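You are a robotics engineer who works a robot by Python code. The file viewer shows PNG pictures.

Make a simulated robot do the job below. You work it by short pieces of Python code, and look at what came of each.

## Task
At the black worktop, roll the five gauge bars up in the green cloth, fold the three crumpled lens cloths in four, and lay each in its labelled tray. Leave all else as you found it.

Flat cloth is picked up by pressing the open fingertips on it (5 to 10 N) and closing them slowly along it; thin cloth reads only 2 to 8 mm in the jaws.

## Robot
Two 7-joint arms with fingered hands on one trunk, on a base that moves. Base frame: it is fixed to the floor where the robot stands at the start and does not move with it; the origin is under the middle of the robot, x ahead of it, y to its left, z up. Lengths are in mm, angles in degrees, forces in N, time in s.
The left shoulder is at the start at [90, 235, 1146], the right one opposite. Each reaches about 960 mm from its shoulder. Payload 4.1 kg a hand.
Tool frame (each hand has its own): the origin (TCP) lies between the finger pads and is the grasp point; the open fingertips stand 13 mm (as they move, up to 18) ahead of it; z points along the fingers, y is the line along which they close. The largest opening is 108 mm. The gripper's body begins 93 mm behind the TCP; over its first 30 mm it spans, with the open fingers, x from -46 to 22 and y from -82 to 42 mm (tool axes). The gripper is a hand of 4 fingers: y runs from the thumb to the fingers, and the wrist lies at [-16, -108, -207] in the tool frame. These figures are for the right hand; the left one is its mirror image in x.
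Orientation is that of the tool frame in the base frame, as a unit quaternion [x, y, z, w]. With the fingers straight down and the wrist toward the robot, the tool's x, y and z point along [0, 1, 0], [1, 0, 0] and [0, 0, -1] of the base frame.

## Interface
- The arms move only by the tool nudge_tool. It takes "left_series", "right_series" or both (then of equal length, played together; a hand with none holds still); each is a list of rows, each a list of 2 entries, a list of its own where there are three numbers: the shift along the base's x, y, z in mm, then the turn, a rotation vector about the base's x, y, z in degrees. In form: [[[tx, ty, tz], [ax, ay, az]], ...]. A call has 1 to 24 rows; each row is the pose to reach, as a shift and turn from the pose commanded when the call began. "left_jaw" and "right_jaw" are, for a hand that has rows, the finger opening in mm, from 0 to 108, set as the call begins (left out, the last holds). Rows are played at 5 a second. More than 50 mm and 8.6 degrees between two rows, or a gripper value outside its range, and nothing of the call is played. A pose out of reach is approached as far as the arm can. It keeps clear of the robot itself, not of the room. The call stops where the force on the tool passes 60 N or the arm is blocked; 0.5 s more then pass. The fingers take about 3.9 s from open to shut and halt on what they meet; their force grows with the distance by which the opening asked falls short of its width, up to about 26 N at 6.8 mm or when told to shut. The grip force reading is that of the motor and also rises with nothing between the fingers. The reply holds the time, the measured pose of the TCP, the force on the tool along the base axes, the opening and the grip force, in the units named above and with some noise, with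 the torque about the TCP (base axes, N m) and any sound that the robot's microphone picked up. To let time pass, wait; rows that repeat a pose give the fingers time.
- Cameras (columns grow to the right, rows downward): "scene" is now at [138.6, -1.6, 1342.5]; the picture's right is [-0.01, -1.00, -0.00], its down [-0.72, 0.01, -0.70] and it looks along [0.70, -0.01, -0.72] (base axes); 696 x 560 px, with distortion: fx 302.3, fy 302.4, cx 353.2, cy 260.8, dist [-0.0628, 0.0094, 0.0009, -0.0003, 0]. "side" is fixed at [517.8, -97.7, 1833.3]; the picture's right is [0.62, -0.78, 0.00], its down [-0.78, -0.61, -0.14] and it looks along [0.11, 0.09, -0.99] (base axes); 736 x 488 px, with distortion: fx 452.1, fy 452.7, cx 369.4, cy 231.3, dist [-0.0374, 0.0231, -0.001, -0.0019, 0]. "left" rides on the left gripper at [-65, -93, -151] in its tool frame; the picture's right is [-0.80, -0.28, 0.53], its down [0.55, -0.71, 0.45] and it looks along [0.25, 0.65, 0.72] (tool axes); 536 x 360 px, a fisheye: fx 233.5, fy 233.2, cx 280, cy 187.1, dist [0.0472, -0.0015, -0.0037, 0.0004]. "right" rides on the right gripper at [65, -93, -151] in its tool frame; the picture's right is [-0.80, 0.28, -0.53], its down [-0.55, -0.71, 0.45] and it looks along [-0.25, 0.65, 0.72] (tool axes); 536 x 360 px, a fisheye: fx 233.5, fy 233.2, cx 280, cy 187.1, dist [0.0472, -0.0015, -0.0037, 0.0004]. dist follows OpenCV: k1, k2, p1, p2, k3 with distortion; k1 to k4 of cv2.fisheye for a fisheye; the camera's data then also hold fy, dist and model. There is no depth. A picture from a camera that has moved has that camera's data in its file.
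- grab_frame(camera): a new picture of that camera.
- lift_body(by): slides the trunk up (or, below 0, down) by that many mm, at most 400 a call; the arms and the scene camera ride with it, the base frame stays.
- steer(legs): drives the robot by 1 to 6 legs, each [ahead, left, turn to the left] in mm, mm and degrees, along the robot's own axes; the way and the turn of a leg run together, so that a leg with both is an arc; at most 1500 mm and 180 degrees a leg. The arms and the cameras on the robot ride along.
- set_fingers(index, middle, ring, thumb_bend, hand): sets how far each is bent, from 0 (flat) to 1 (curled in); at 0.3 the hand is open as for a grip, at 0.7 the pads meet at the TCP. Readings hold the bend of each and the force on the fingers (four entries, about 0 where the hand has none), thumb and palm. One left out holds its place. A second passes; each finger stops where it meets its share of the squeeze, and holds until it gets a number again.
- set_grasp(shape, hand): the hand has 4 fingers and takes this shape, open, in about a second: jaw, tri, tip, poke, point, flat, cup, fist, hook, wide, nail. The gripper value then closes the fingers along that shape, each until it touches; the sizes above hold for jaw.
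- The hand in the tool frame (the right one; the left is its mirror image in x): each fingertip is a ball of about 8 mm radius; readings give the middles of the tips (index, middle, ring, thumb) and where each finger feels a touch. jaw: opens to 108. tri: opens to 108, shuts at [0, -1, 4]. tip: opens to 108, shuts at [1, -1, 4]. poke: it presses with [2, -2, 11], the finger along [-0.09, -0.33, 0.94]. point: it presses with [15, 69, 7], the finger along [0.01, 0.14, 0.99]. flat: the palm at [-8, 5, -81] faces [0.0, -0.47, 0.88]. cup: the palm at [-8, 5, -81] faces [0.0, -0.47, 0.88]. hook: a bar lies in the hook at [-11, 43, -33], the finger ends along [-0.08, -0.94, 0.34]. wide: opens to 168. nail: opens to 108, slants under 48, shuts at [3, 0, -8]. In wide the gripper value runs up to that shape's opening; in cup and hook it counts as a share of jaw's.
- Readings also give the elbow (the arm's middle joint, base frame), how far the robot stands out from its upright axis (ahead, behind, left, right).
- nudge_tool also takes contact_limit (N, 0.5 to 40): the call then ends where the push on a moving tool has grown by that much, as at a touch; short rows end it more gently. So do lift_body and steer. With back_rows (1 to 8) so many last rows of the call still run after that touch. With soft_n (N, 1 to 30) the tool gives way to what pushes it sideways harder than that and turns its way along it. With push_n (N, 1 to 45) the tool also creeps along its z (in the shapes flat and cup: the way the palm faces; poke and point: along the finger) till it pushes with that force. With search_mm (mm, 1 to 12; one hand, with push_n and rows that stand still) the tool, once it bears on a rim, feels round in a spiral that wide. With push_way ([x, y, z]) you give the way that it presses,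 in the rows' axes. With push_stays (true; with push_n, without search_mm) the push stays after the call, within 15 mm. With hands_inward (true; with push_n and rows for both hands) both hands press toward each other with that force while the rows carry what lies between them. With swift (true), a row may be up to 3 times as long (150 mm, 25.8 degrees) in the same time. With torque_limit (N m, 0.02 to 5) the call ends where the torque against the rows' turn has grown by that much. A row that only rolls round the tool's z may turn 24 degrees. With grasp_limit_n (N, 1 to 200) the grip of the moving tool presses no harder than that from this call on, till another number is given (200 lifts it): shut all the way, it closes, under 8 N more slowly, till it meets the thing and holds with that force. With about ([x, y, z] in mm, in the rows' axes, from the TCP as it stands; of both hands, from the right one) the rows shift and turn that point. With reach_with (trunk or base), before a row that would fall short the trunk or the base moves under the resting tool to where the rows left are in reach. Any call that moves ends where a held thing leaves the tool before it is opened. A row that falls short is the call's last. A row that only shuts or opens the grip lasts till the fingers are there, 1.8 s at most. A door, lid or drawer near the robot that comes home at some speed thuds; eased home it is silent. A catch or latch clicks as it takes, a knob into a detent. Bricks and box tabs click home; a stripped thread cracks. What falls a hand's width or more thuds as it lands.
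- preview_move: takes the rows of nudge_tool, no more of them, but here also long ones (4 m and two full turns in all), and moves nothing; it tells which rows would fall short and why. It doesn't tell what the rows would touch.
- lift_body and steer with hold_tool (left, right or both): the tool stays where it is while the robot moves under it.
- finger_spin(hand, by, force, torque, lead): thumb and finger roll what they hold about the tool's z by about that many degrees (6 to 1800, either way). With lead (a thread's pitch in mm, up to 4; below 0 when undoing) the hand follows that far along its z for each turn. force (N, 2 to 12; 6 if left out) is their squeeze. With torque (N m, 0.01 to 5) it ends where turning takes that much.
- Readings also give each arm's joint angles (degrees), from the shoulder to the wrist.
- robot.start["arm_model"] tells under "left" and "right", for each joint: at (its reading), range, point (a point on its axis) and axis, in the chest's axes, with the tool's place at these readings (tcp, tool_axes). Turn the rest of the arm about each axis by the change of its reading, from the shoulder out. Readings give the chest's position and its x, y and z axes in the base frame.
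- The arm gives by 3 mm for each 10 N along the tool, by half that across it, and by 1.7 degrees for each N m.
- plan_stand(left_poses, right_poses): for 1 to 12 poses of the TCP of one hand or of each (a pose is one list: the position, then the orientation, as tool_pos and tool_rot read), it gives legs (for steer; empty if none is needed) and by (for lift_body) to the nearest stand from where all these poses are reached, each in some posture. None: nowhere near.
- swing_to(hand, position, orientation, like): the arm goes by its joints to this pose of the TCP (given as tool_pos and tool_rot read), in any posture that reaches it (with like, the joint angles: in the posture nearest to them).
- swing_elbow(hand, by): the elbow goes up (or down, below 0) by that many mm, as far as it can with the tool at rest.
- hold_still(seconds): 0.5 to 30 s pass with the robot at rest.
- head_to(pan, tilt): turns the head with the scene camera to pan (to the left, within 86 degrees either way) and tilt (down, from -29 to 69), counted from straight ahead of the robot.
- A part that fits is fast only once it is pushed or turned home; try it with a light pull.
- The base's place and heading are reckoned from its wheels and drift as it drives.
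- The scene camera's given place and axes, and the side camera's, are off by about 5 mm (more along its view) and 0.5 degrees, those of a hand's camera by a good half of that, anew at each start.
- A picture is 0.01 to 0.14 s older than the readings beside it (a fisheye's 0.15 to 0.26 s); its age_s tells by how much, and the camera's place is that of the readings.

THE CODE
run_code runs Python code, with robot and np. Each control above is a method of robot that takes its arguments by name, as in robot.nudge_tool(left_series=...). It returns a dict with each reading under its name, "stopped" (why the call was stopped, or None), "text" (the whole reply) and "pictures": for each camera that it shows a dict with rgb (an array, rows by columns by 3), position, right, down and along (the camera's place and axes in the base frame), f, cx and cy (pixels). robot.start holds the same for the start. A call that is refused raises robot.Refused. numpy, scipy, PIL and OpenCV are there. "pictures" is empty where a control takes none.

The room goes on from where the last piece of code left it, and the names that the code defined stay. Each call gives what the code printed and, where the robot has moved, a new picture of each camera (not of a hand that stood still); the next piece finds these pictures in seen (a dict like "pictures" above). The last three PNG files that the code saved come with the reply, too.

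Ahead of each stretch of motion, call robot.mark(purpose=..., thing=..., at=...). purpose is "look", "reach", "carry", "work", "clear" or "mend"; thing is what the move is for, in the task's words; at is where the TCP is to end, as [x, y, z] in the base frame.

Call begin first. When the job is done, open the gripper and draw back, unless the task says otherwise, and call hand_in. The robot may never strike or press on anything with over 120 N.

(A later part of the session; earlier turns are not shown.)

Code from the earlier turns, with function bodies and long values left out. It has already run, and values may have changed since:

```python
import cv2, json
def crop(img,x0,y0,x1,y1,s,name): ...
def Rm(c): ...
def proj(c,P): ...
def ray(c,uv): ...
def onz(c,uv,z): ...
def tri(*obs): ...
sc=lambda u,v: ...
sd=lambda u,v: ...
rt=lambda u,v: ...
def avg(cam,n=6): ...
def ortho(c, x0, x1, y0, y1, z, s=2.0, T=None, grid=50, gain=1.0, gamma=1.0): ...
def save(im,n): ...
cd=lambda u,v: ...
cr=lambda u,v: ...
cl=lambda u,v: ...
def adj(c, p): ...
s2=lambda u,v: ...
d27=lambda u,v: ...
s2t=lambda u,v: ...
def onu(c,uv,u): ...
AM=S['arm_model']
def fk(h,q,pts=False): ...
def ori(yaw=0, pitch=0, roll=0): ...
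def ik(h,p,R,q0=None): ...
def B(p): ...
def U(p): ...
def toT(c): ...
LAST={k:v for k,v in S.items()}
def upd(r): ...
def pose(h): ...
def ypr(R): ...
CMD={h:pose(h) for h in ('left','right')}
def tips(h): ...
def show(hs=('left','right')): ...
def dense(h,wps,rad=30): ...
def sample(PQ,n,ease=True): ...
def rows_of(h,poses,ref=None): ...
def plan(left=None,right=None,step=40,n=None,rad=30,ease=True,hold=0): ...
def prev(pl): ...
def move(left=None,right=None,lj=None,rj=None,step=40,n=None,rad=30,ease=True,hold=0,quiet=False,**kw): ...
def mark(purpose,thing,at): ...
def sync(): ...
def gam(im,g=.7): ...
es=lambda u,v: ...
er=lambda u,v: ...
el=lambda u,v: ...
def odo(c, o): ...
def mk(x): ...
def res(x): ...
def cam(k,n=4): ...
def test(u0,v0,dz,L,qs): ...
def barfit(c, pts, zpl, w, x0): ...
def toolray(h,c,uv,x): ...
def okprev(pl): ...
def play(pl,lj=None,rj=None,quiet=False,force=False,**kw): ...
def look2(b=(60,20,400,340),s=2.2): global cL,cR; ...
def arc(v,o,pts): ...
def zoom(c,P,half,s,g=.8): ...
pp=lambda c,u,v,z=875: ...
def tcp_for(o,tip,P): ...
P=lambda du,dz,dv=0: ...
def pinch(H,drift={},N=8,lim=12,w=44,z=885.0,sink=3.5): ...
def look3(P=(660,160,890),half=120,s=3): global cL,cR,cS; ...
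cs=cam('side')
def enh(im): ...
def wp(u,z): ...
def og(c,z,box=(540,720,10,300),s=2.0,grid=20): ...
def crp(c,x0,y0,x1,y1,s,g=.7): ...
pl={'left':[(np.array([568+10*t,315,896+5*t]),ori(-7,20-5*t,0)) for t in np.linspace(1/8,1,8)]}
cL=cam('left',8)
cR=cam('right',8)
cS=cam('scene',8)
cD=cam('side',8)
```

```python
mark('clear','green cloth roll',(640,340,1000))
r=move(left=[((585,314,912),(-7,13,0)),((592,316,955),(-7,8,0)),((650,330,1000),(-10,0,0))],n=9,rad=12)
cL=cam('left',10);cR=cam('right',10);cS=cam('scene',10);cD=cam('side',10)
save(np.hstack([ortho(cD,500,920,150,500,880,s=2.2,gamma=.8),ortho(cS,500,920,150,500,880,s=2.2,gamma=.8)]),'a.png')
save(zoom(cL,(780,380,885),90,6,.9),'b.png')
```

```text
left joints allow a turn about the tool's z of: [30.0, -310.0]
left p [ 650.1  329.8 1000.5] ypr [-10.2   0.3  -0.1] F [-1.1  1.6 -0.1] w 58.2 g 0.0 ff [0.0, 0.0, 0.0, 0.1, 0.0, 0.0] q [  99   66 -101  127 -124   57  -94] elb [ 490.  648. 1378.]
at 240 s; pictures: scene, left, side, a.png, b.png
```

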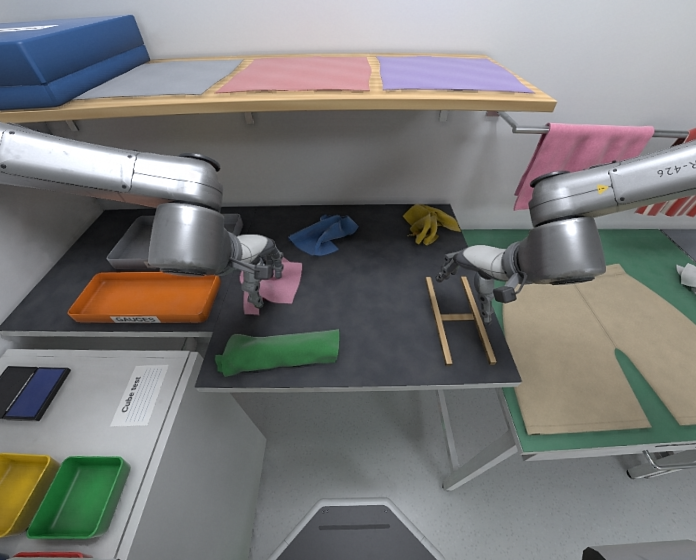

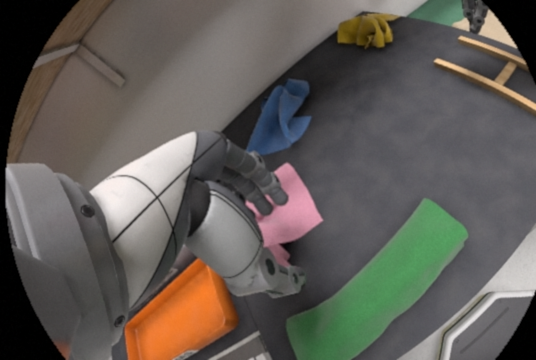

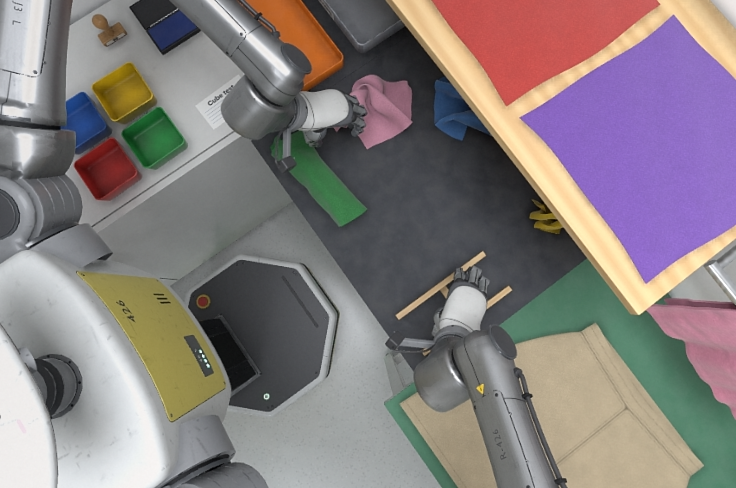

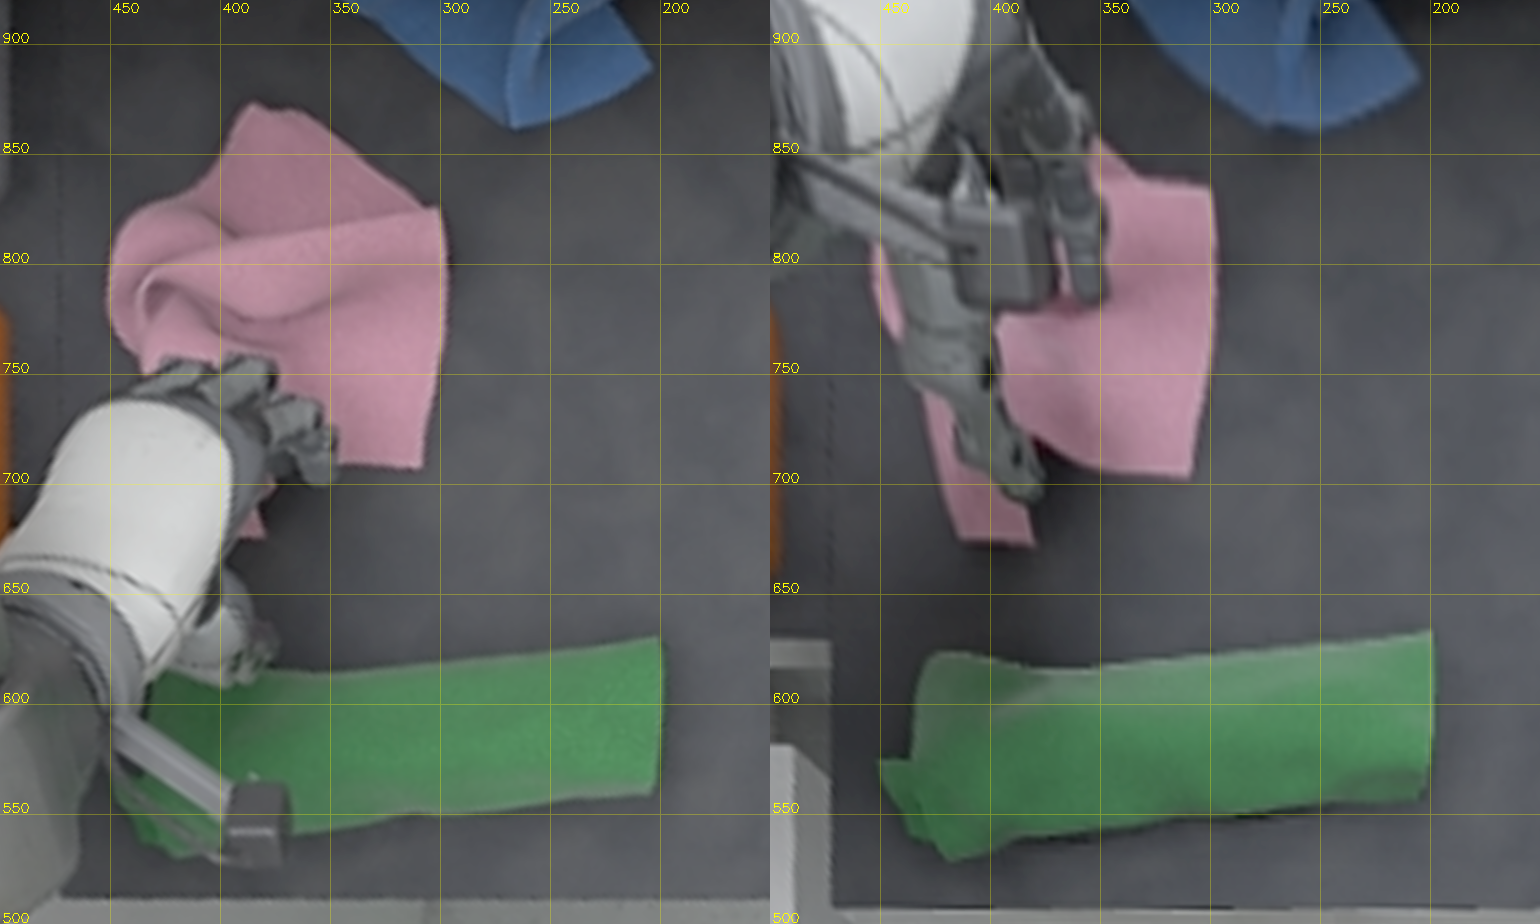

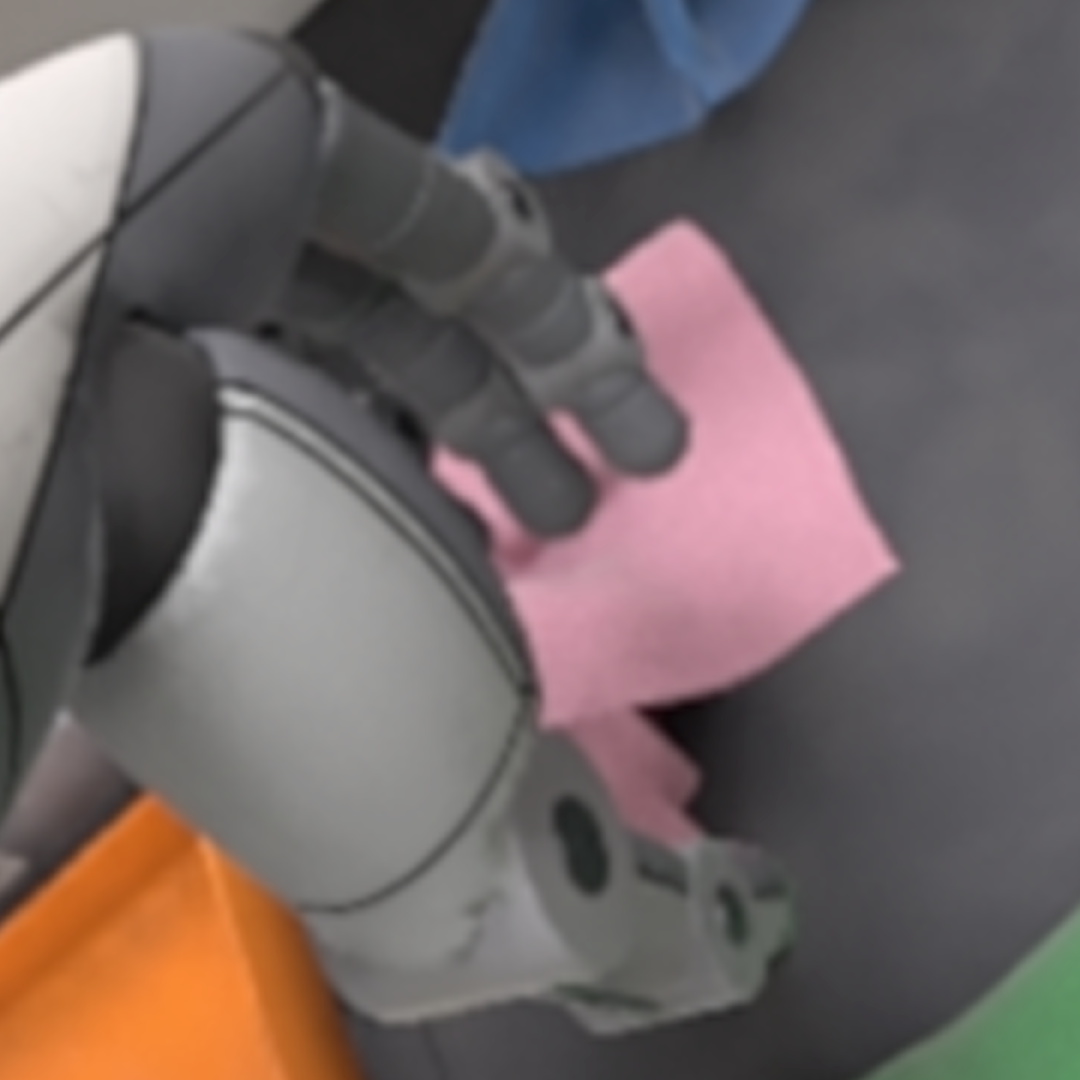

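```python
def sharp(im,k=1.0,sg=4):
    f=im.astype(np.float32); return np.clip(f+k*(f-cv2.GaussianBlur(f,(0,0),sg)),0,255).astype(np.uint8)
save(np.hstack([sharp(ortho(cs,660,890,280,470,880,s=4.2,gamma=1.1,grid=50),1.2,8),sharp(ortho(cR,660,890,280,470,880,s=4.2,gamma=1.3,grid=50),1,8)]),'a.png')
save(np.hstack([sharp(zoom(cS,(950,250,885),42,9,.55),1,9),sharp(zoom(cS,(990,-70,885),42,9,.55),1,9)]),'b.png')
save(np.hstack([sharp(zoom(cL,(950,250,885),50,7.5,.6),1,8),sharp(zoom(cL,(990,-70,885),50,7.5,.6),1,8)]),'c.png')
```

```text
at 240 s; pictures: a.png, b.png, c.png
```

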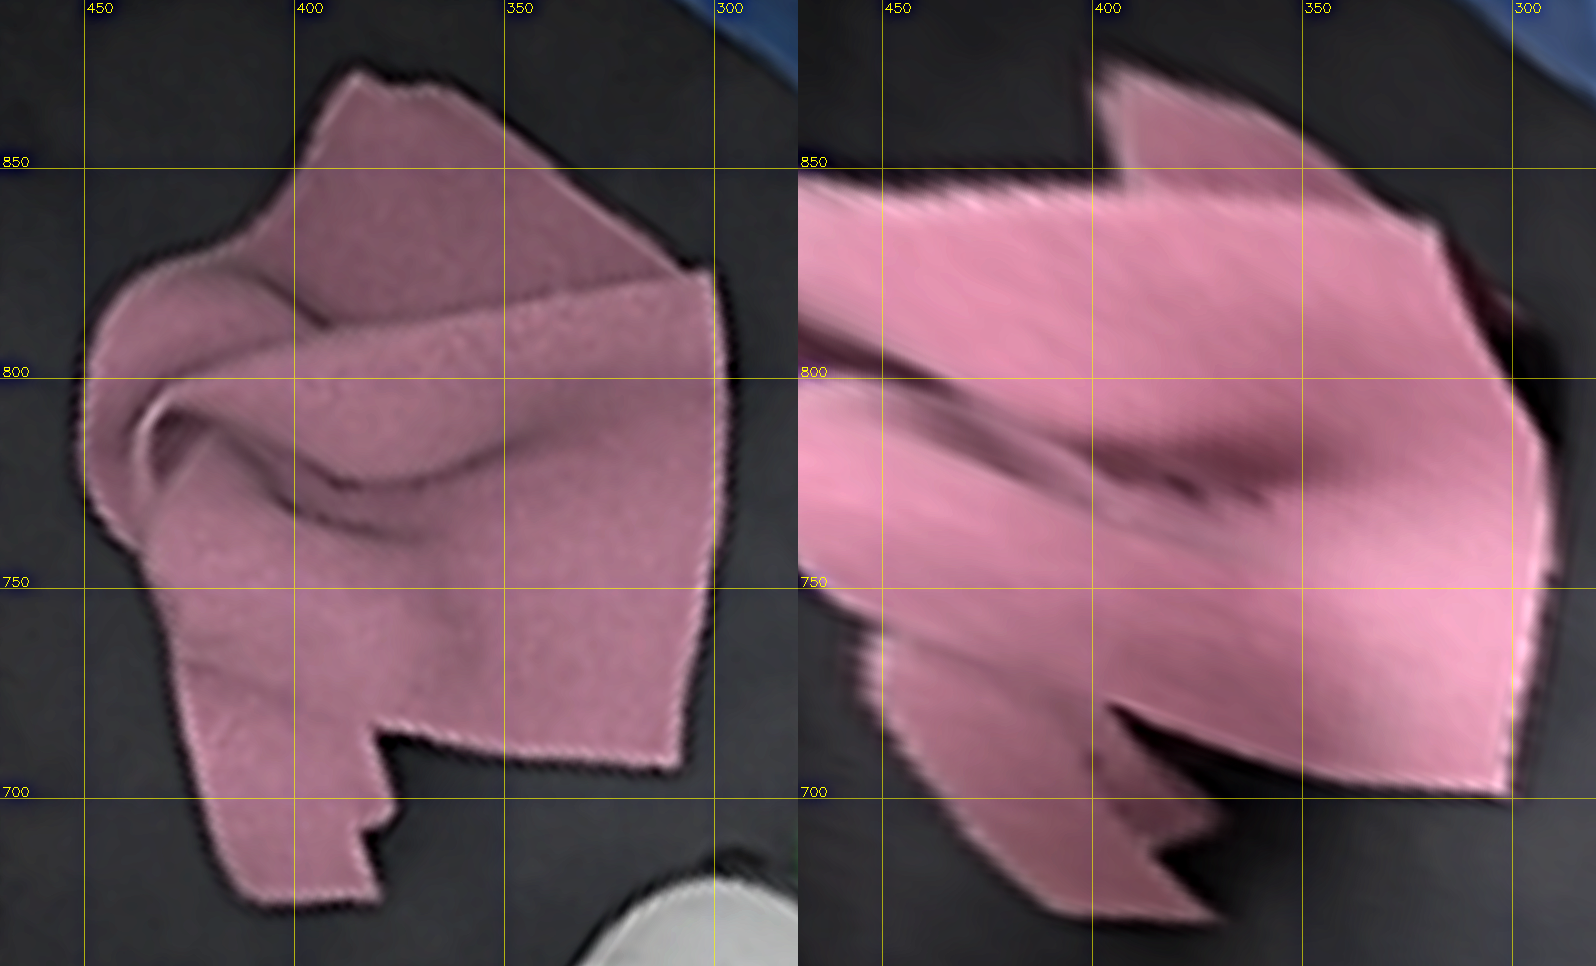

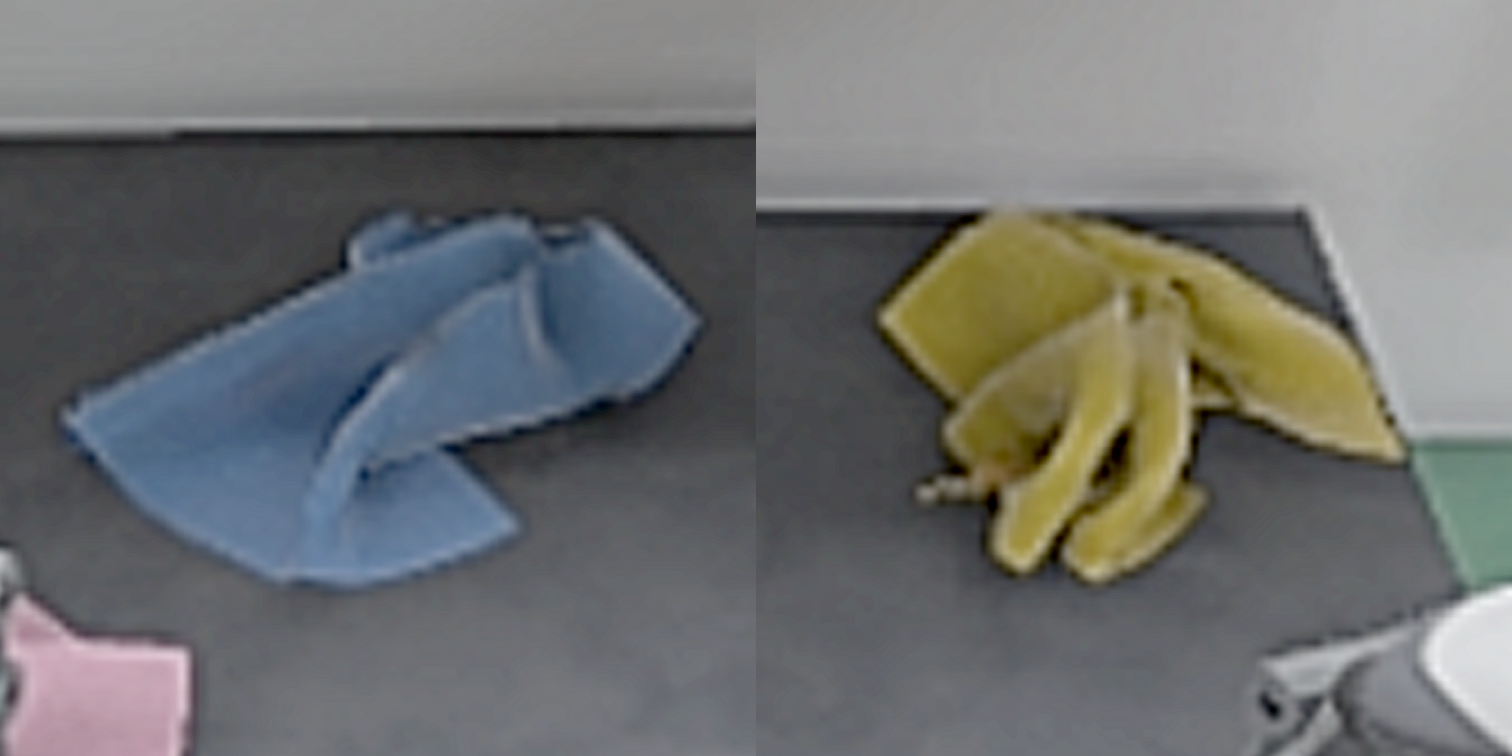

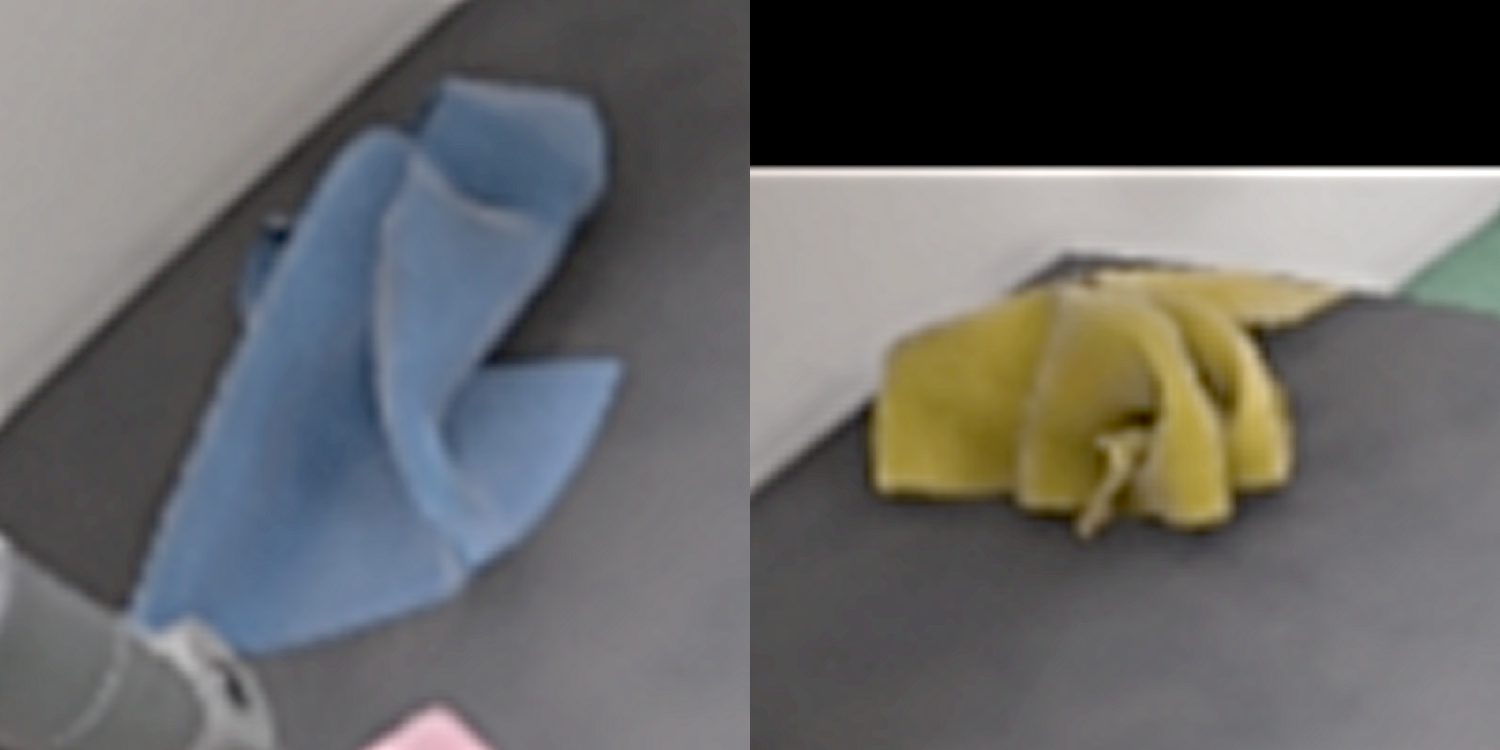

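```python
tipP=np.array([707.5,308.5]); yw=38; dg=np.array([np.cos(np.radians(yw)),np.sin(np.radians(yw))])
PR=tipP+dg*41
print(PR)
pl=plan(left=[((640,430,1020),(-20,0,0)),((650,540,1020),(-35,0,0))],
        right=[((680,120,985),(32,0,0)),((PR[0]-5,PR[1]-15,950),(yw,0,0)),((PR[0],PR[1],915),(yw,0,0))],n=15,rad=40)
if okprev(pl):
    mark('reach','pink lens cloth',(PR[0],PR[1],885))
    upd(robot.set_grasp(shape='tip',hand='right')); upd(robot.set_grasp(shape='tip',hand='left'))
    play(pl,lj=42,rj=42)
    print(tips('right').round(1))
    cR=cam('right',8); cL=cam('left',8)
    save(np.hstack([zoom(cR,(PR[0],PR[1],875),90,4.2,1.1),zoom(cL,(PR[0],PR[1]+40,875),90,4.2,1.1)]),'a.png')
```

```text
[739.8 333.7]
PREVIEW: left hand would fall short: row 12, 13, 14, 15 (row 12: joint 7 at its end (1 is at the shoulder); short by 10.0 mm and 2.0 degrees; another posture of the arm reaches the last pose; with reach_with the robot looks for a place from which the rows are in reach)
left fingertips at the last pose, as now bent (base frame): [[794.0, 307.0, 1016.0], [809.0, 319.0, 1015.0], [822.0, 329.0, 1020.0], [758.0, 372.0, 1017.0]]
right fingertips at the last pose, as now bent (base frame): [[861.0, 148.0, 912.0], [869.0, 132.0, 912.0], [876.0, 116.0, 916.0], [753.0, 89.0, 913.0]]
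at 240 s; pictures: scene, side
```

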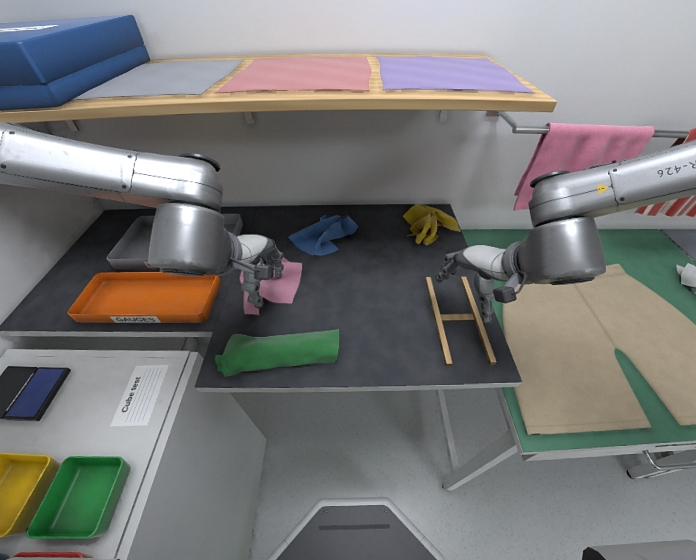

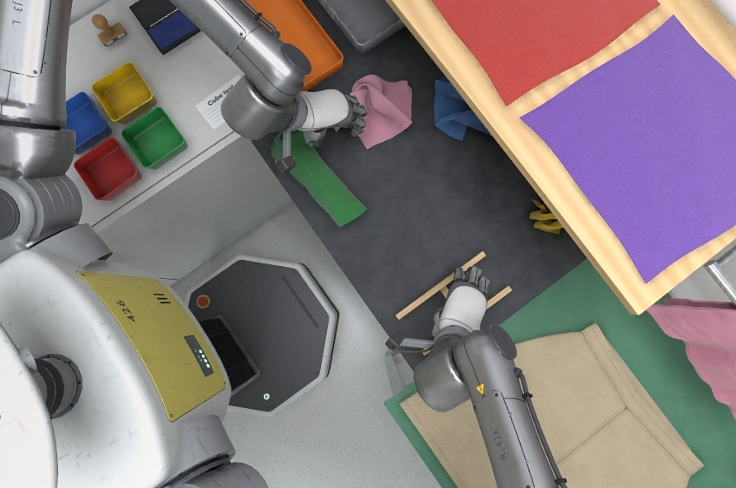

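```python
print(AM['left']['range']); print(AM['right']['range'])
CH=lambda:U(LAST['chest position'])
print(CH())
def reach(h,p,o,q0=None,pr=True):
    q0=LAST[h+'_joint angles'] if q0 is None else q0
    R=o if np.ndim(o)==2 else ori(*o)
    q,e=ik(h,np.array(p,float)-CH(),R,q0); P=fk(h,q,True)[2]+CH()
    if pr: print(h[0],tuple(p),o if np.ndim(o)==1 else 'R','err %3.0f'%e,q.round().astype(int),'elb',P[3].round().astype(int),'wr',P[5].round().astype(int))
    return q,e
for p,o in [((650,540,1020),(-10,0,0)),((700,330,885),(-45,0,0)),((720,260,885),(-45,0,0)),((750,170,885),(-90,0,0)),((750,170,885),(-70,0,0)),((720,200,970),(0,0,-90)),((720,200,970),(0,0,-60)),((720,260,1100),(-30,0,0)),((900,660,890),(0,-35,0)),((900,660,1030),(0,-35,0))]:
    reach('left',p,o)
for p,o in [((740,334,885),(38,0,0)),((720,100,1170),(38,0,0)),((720,100,1170),(30,-20,0)),((750,170,885),(90,0,0))]:
    reach('right',p,o)
```

```text
[[-66.0, 170.0], [-23.0, 147.0], [-147.0, 147.0], [2.0, 144.0], [-164.0, 164.0], [-115.0, 115.0], [-172.0, 172.0]]
[[-66.0, 170.0], [-23.0, 147.0], [-147.0, 147.0], [2.0, 144.0], [-164.0, 164.0], [-115.0, 115.0], [-172.0, 172.0]]
[ 134.4  167.8 1236.8]
l (650, 540, 1020) (-10, 0, 0) err   0 [  95   99 -108  118 -104   36 -143] elb [ 309  759 1368] wr [ 546  575 1227]
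l (700, 330, 885) (-45, 0, 0) err   0 [ 103   52 -130  106 -138   10 -108] elb [ 545  573 1374] wr [ 635  418 1092]
l (720, 260, 885) (-45, 0, 0) err   0 [ 103   43 -126  100 -130   12 -110] elb [ 572  519 1366] wr [ 655  348 1092]
l (750, 170, 885) (-90, 0, 0) err   0 [ 108   22 -134   78 -161  -28  -98] elb [ 592  382 1360] wr [ 766  278 1092]
l (750, 170, 885) (-70, 0, 0) err   0 [ 109   24 -134   86 -157  -11  -86] elb [ 588  391 1375] wr [ 728  277 1092]
l (720, 200, 970) (0, 0, -90) err   0 [  40   52  -62   96 -132  -15  -76] elb [ 436  667 1067] wr [612 407 954]
l (720, 200, 970) (0, 0, -60) err   0 [  54   59  -67  109 -141   18  -71] elb [ 473  676 1154] wr [ 612  387 1060]
l (720, 260, 1100) (-30, 0, 0) err   0 [ 101   63  -92  107  -97   48 -137] elb [ 507  623 1390] wr [ 634  328 1307]
l (900, 660, 890) (0, -35, 0) err   0 [  36   67  -45   73 -161   10 -120] elb [ 389  729 1131] wr [693 676 998]
l (900, 660, 1030) (0, -35, 0) err   0 [  67   82  -79   85 -161   16  -96] elb [ 397  743 1284] wr [ 693  676 1138]
r (740, 334, 885) (38, 0, 0) err   0 [  98   14 -108   74 -109   32 -118] elb [ 600   -4 1290] wr [ 665  255 1092]
r (720, 100, 1170) (38, 0, 0) err   0 [ 112   62  -98  102  -79   45 -154] elb [ 493 -268 1441] wr [ 645   21 1377]
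r (720, 100, 1170) (30, -20, 0) err   0 [ 123   64 -110  119 -123   33 -101] elb [ 459 -266 1488] wr [ 579    0 1328]
r (750, 170, 885) (90, 0, 0) err   0 [ 108   22 -134   78 -161  -28  -97] elb [ 592  -43 1360] wr [ 766   62 1092]
at 240 s; pictures: none, as the robot has not moved
```

```python
pl=plan(left=[((660,480,1000),(-12,0,0))],
        right=[((680,120,985),(32,0,0)),((PR[0]-5,PR[1]-15,950),(yw,0,0)),((PR[0],PR[1],912),(yw,0,0))],n=15,rad=40)
if okprev(pl):
    mark('reach','pink lens cloth',(PR[0],PR[1],885))
    upd(robot.set_grasp(shape='tip',hand='right')); upd(robot.set_grasp(shape='tip',hand='left'))
    play(pl,lj=42,rj=42)
    print(tips('right').round(1))
    cR=cam('right',8); cL=cam('left',8)
    save(np.hstack([zoom(cR,(PR[0],PR[1],875),90,4.2,1.1),zoom(cL,(PR[0],PR[1]+40,875),90,4.2,1.1)]),'a.png')
```

```text
left joints allow a turn about the tool's z of: [10.0, -330.0]|right joints allow a turn about the tool's z of: [80.0, -10.0]
left p [659.5 480.8 999.5] ypr [-11.9   0.   -0.3] F [-0.8  0.6  0.8] w 42.6 g 0.0 ff [0.0, 0.0, 0.1, 0.0, 0.1, 0.1] q [ 100   89 -112  121 -115   37 -125] elb [ 367.  735. 1379.]
right p [740.7 333.6 912.4] ypr [37.8  0.1 -0.2] F [-1.6  1.7 -1. ] w 43.3 g 0.2 ff [0.0, 0.0, 0.1, 0.0, 0.0, 0.1] q [ 103   16 -110   77 -106   31 -117] elb [ 596.   -2. 1326.]
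[[763.  350.7 908.9]
 [743.1 323.3 963. ]
 [751.2 306.7 972.7]
 [718.5 313.3 909.4]]
at 246 s; pictures: scene, right, left, side, a.png
```

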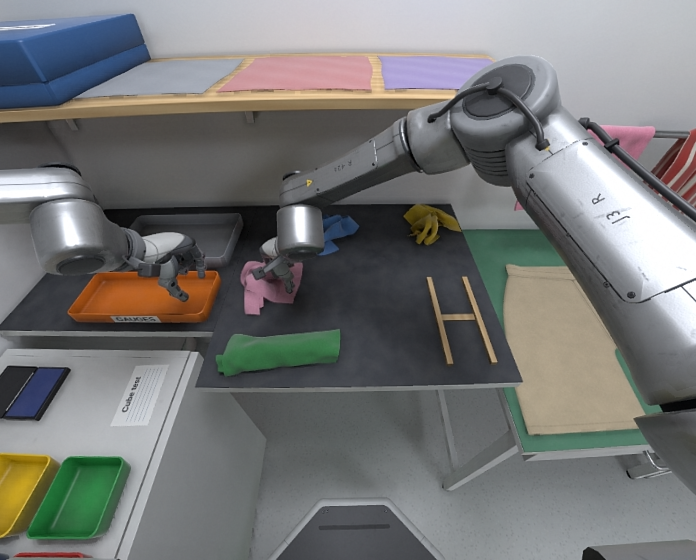

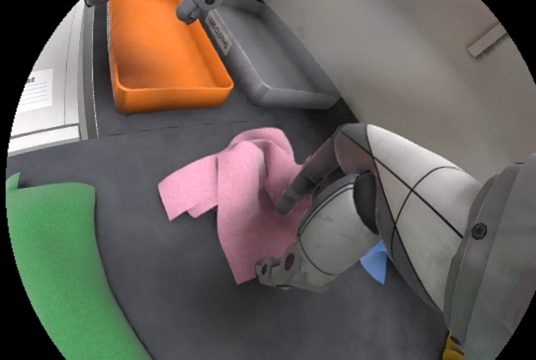

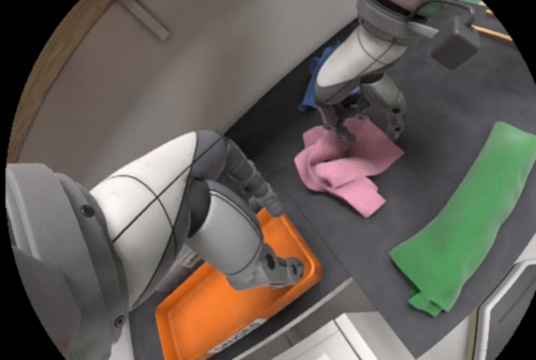

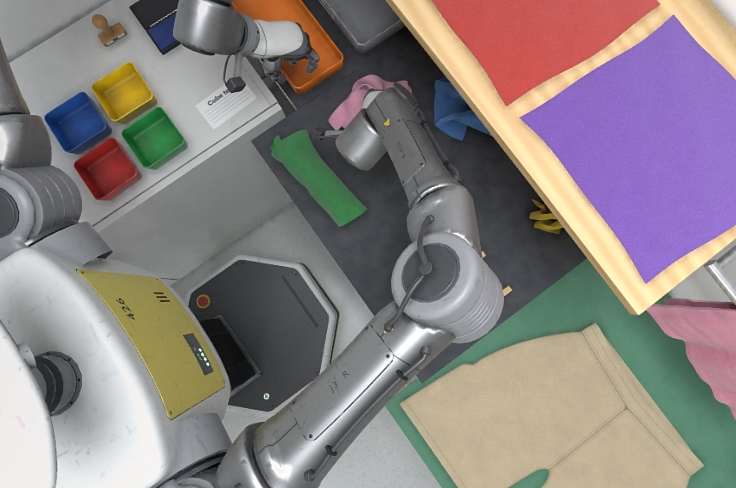

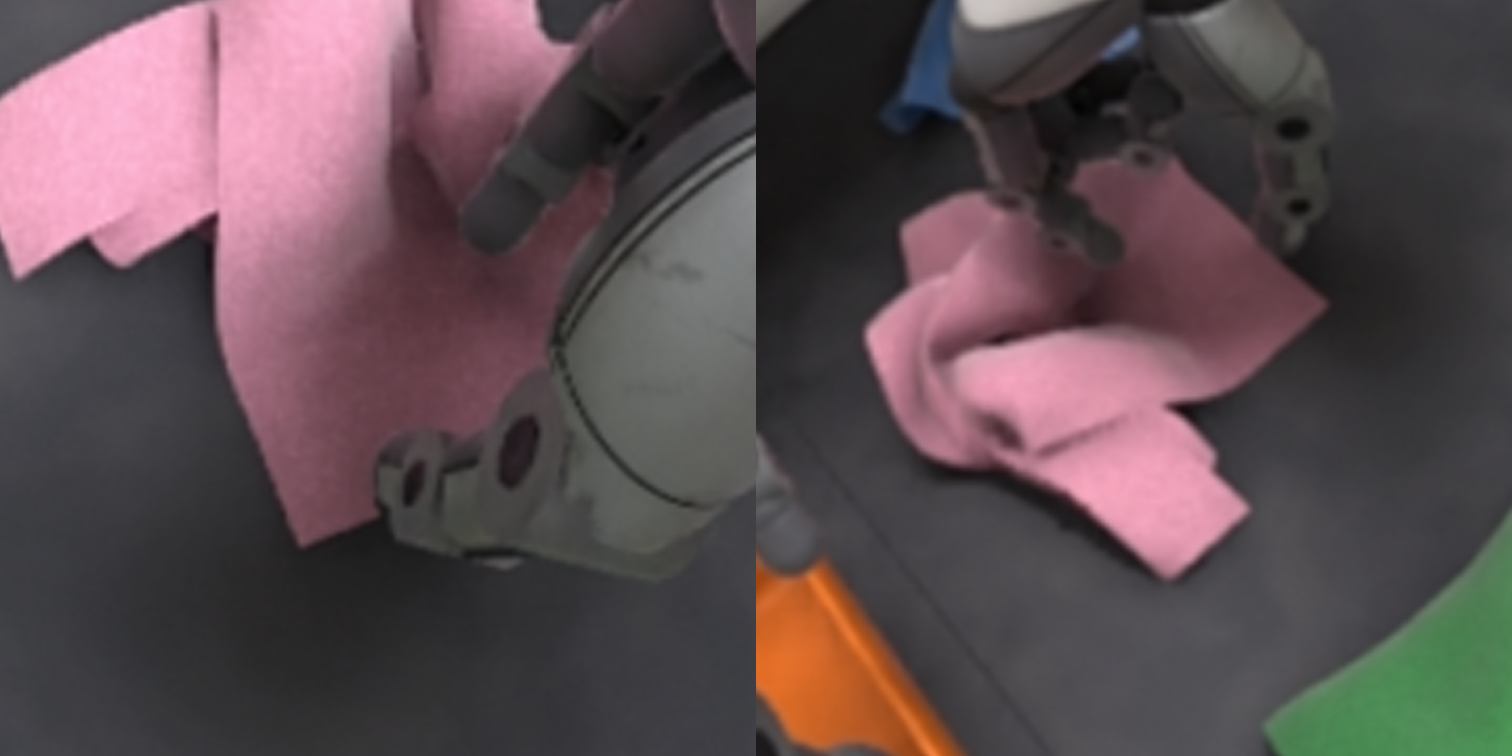

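```python
def unz(c,P,half,s,xy):
    u,v=proj(c,np.array(P,float)); return (c,(xy[0]/s+u-half,xy[1]/s+v-half))
T,e=tri(unz(cR,(PR[0],PR[1],875),90,4.2,(302,546)),unz(cL,(PR[0],PR[1]+40,875),90,4.2,(1329-756,301))); print(T.round(1),e)
tp=tips('right'); th=tp[3,:2]-pose('right')[0][:2]
tgt=T[:2]+dg*12-th; print(tgt)
assert np.linalg.norm(tgt-PR)<8
mark('work','pink lens cloth',(tgt[0],tgt[1],883))
r=pinch({'right':tgt},N=8,lim=12,w=42)
cR=cam('right',8); cL=cam('left',8)
save(np.hstack([zoom(cR,(PR[0],PR[1],880),90,4.2,1.1),zoom(cL,(PR[0],PR[1]+20,880),60,6.3,1.0)]),'a.png')
```

```text
[707.4 309.4 873.2] [0.7 0.7]
[739. 337.]
{'right': (8.4, np.float64(883.4))}
right joints allow a turn about the tool's z of: [80.0, -10.0]
right p [738.1 335.8 883.4] ypr [38.   0.4 -0.3] F [-1.3 -3.9  8.7] w 0.0 g 12.6 ff [0.1, 0.0, 0.0, 0.1, 0.0, 0.0] q [ 101   14 -111   75 -108   31 -116] elb [ 597.    7. 1303.]
right [  3.5  -7.2   0.8   0.2 -17.3   3.3]
at 253 s; pictures: scene, right, side, a.png
```

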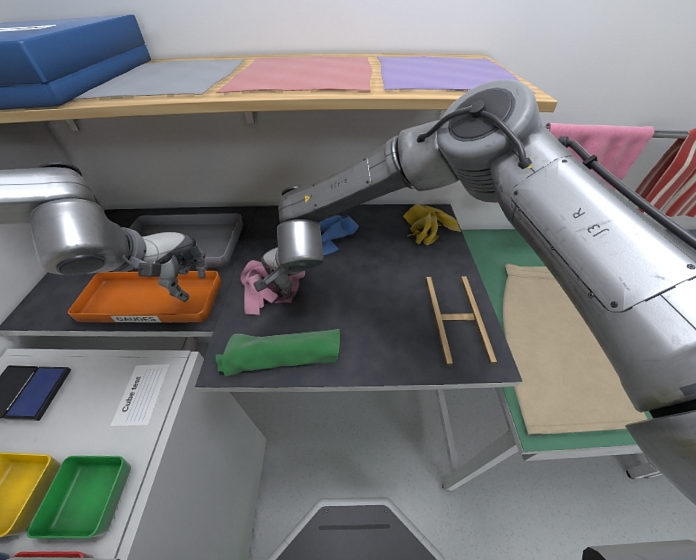

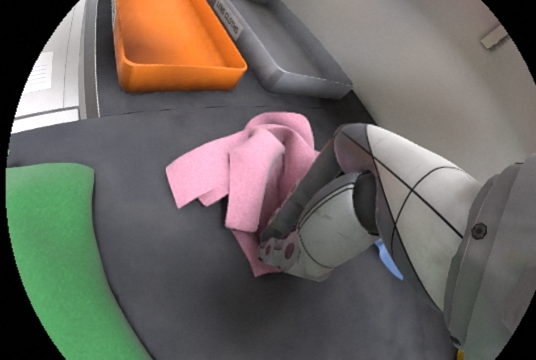

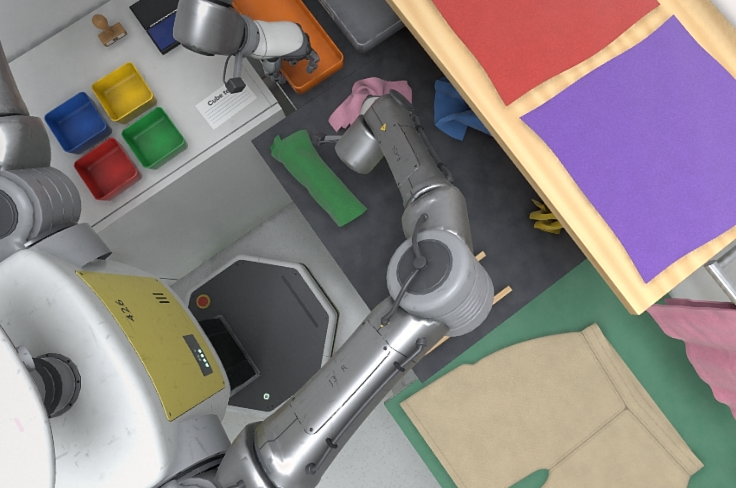

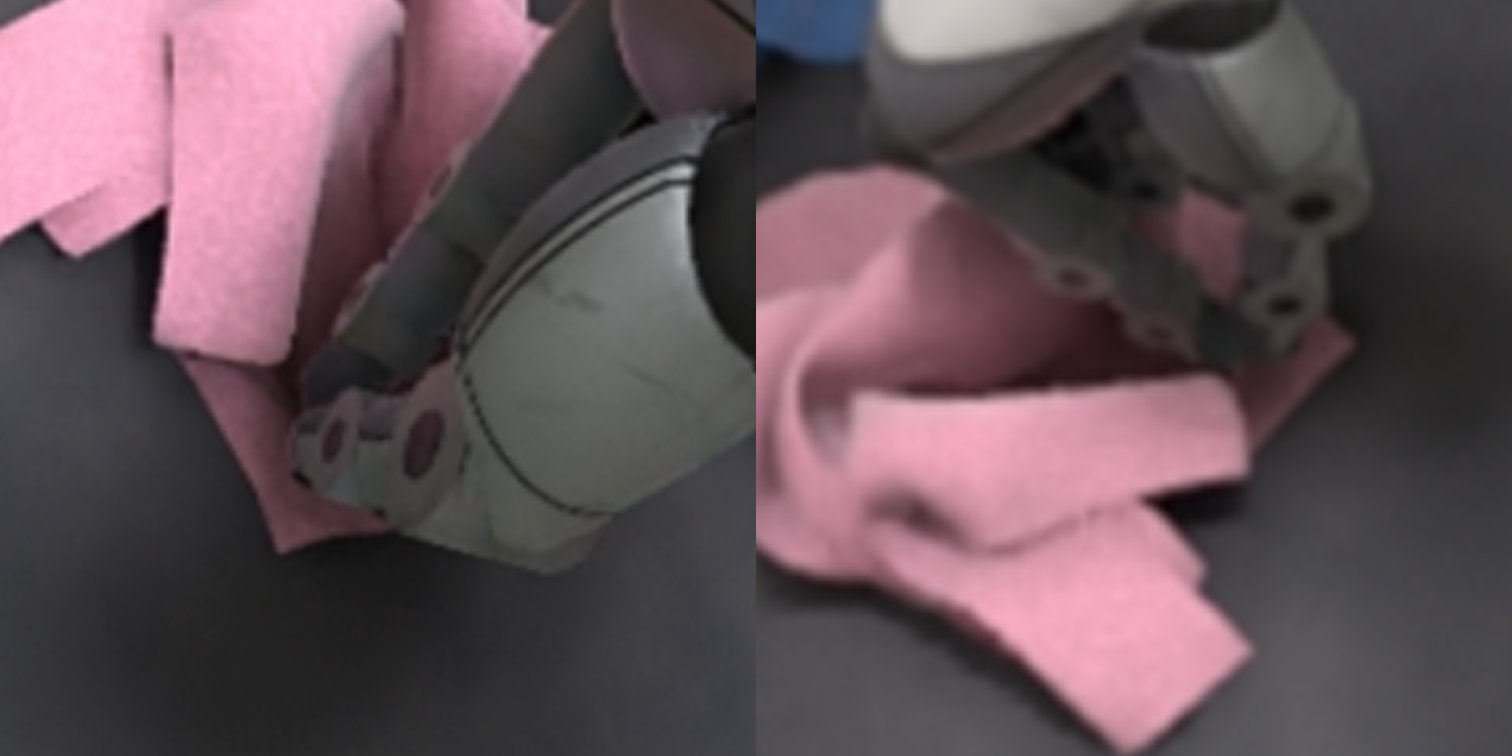

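```python
mark('work','pink lens cloth',(715,90,990))
r=move(right=[((736,332,900),(38,0,0)),((730,305,935),(38,0,0))],n=6,rad=10)
print(np.array(LAST['right_fingertips'])[[0,3]])
cR=cam('right',8); cL=cam('left',8)
save(np.hstack([zoom(cR,(730,320,915),100,3.8,1.1),zoom(cL,(740,340,905),70,5.4,1.0)]),'a.png')
```

```text
STOPPED: stopped in row 4 (right hand): the held thing left the tool; the commanded pose is now the measured one
right joints allow a turn about the tool's z of: [100.0, -10.0]|stopped in row 4 (right hand): the held thing left the tool; the commanded pose is now the measured one
right p [735.2 324.9 907.6] ypr [38.  -0.3 -0.2] F [ 1.6  1.6 -0.8] w 0.0 g 9.7 ff [0.1, 0.0, 0.0, 0.0, 0.0, 0.1] q [ 103   17 -110   80 -110   32 -113] elb [ 597.   -8. 1326.]
[[  4.5  -5.3   1.1]
 [  0.  -14.8   2.8]]
Traceback (most recent call last):
  File "code97", line 5, in <module>
    save(np.hstack([zoom(cR,(730,320,915),100,3.8,1.1),zoom(cL,(740,340,905),70,5.4,1.0)]),'a.png')
         ~~~~~~~~~^^^^^^^^^^^^^^^^^^^^^^^^^^^^^^^^^^^^^^^^^^^^^^^^^^^^^^^^^^^^^^^^^^^^^^^^
ValueError: all the input array dimensions except for the concatenation axis must match exactly, but along dimension 0, the array at index 0 has size 760 and the array at index 1 has size 756
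at 254 s; pictures: scene, right, side
```

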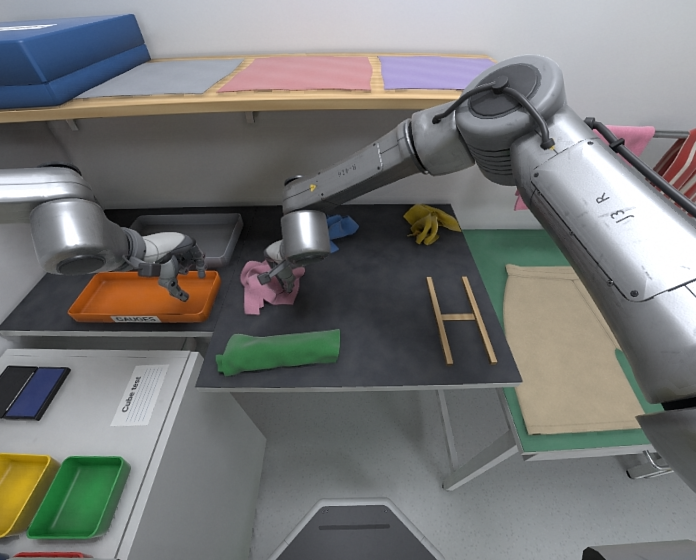

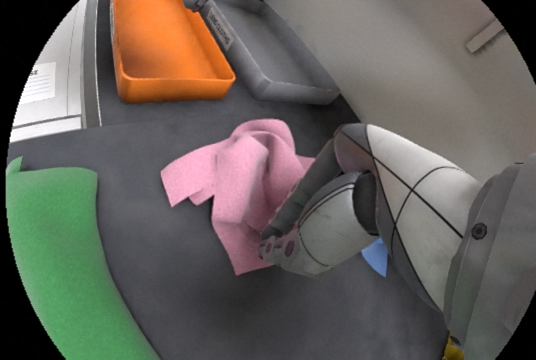

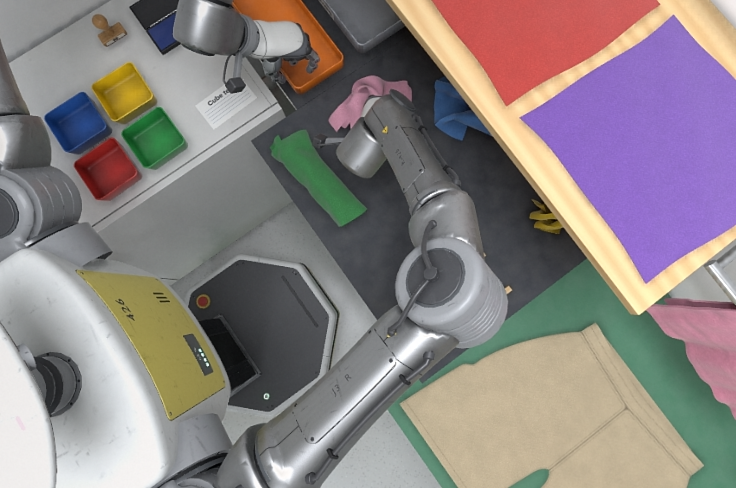

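```python
def zm(c,P,half,px=750,g=1.0):
    s=px/(2*half); u,v=proj(c,np.array(P,float))
    M=np.array([[s,0,-(u-half)*s],[0,s,-(v-half)*s]])
    return gam(cv2.warpAffine(c['rgb'],M,(px,px),flags=cv2.INTER_CUBIC),g)
def uz(c,P,half,xy,px=750):
    s=px/(2*half); u,v=proj(c,np.array(P,float)); return (c,(xy[0]/s+u-half,xy[1]/s+v-half))
cR=cam('right',10); cL=cam('left',10); cS=cam('scene',10)
save(np.hstack([zm(cR,(735,335,885),70,g=1.0),zm(cL,(735,335,890),50,g=.9)]),'a.png')
save(zm(cS,(735,335,890),35,g=.8),'b.png')
```

```text
at 254 s; pictures: a.png, b.png
```

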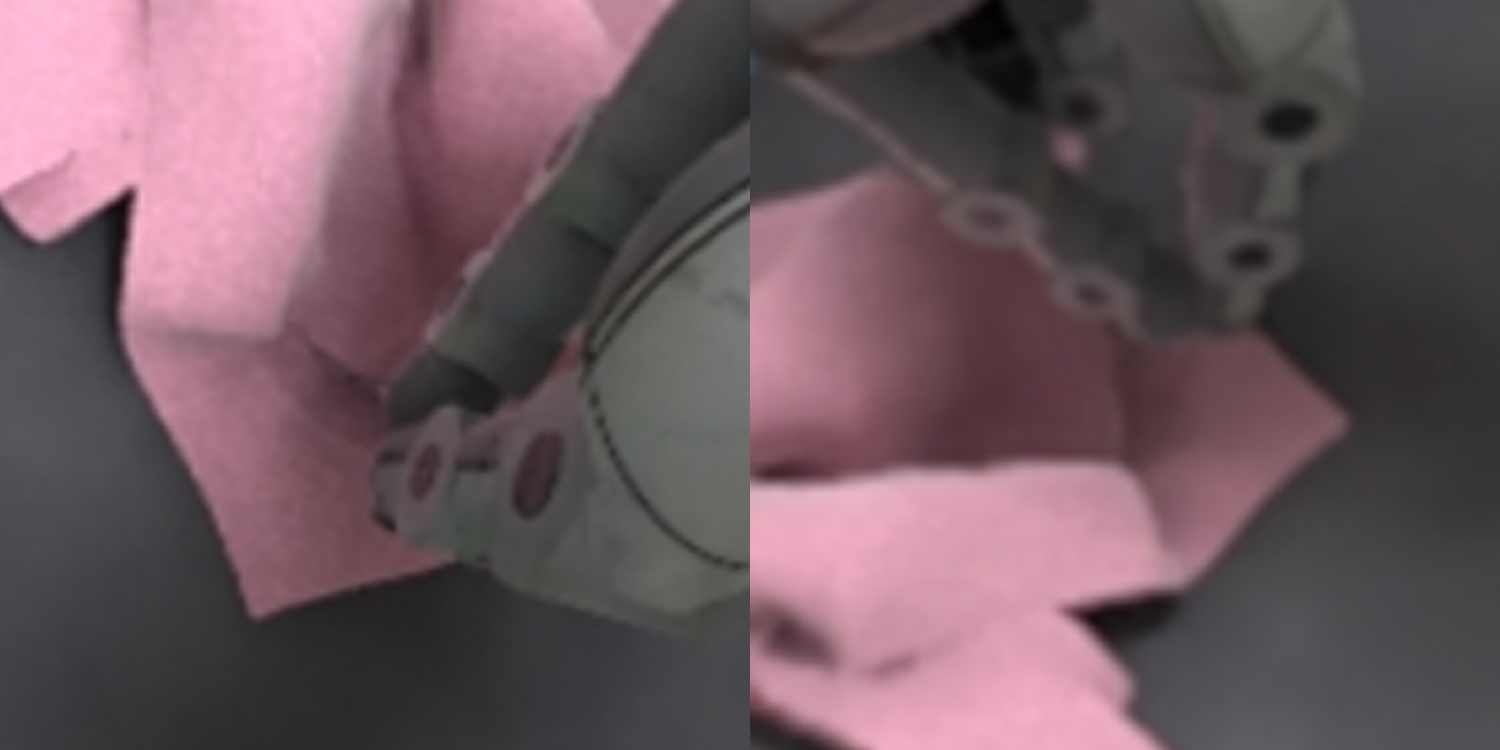

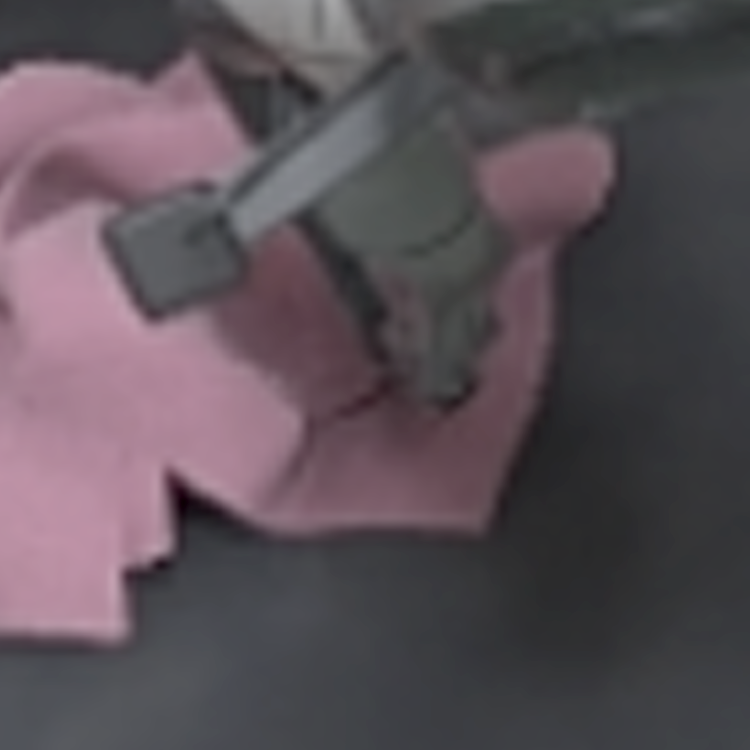

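```python
cD=cam('side',10)
P=(780,345,890)
save(np.hstack([sharp(zm(cL,P,60,g=.8),.7,10),sharp(zm(cS,P,42,g=.8),.7,10)]),'a.png')
save(np.hstack([sharp(zm(cR,P,95,g=1.2),.7,8),sharp(zm(cD,P,55,g=.8),.7,10)]),'b.png')
print(np.round(cL['position']),np.round(cR['position']))
```

```text
[ 551.  436. 1155.] [ 620.  318. 1057.]
at 254 s; pictures: a.png, b.png
```

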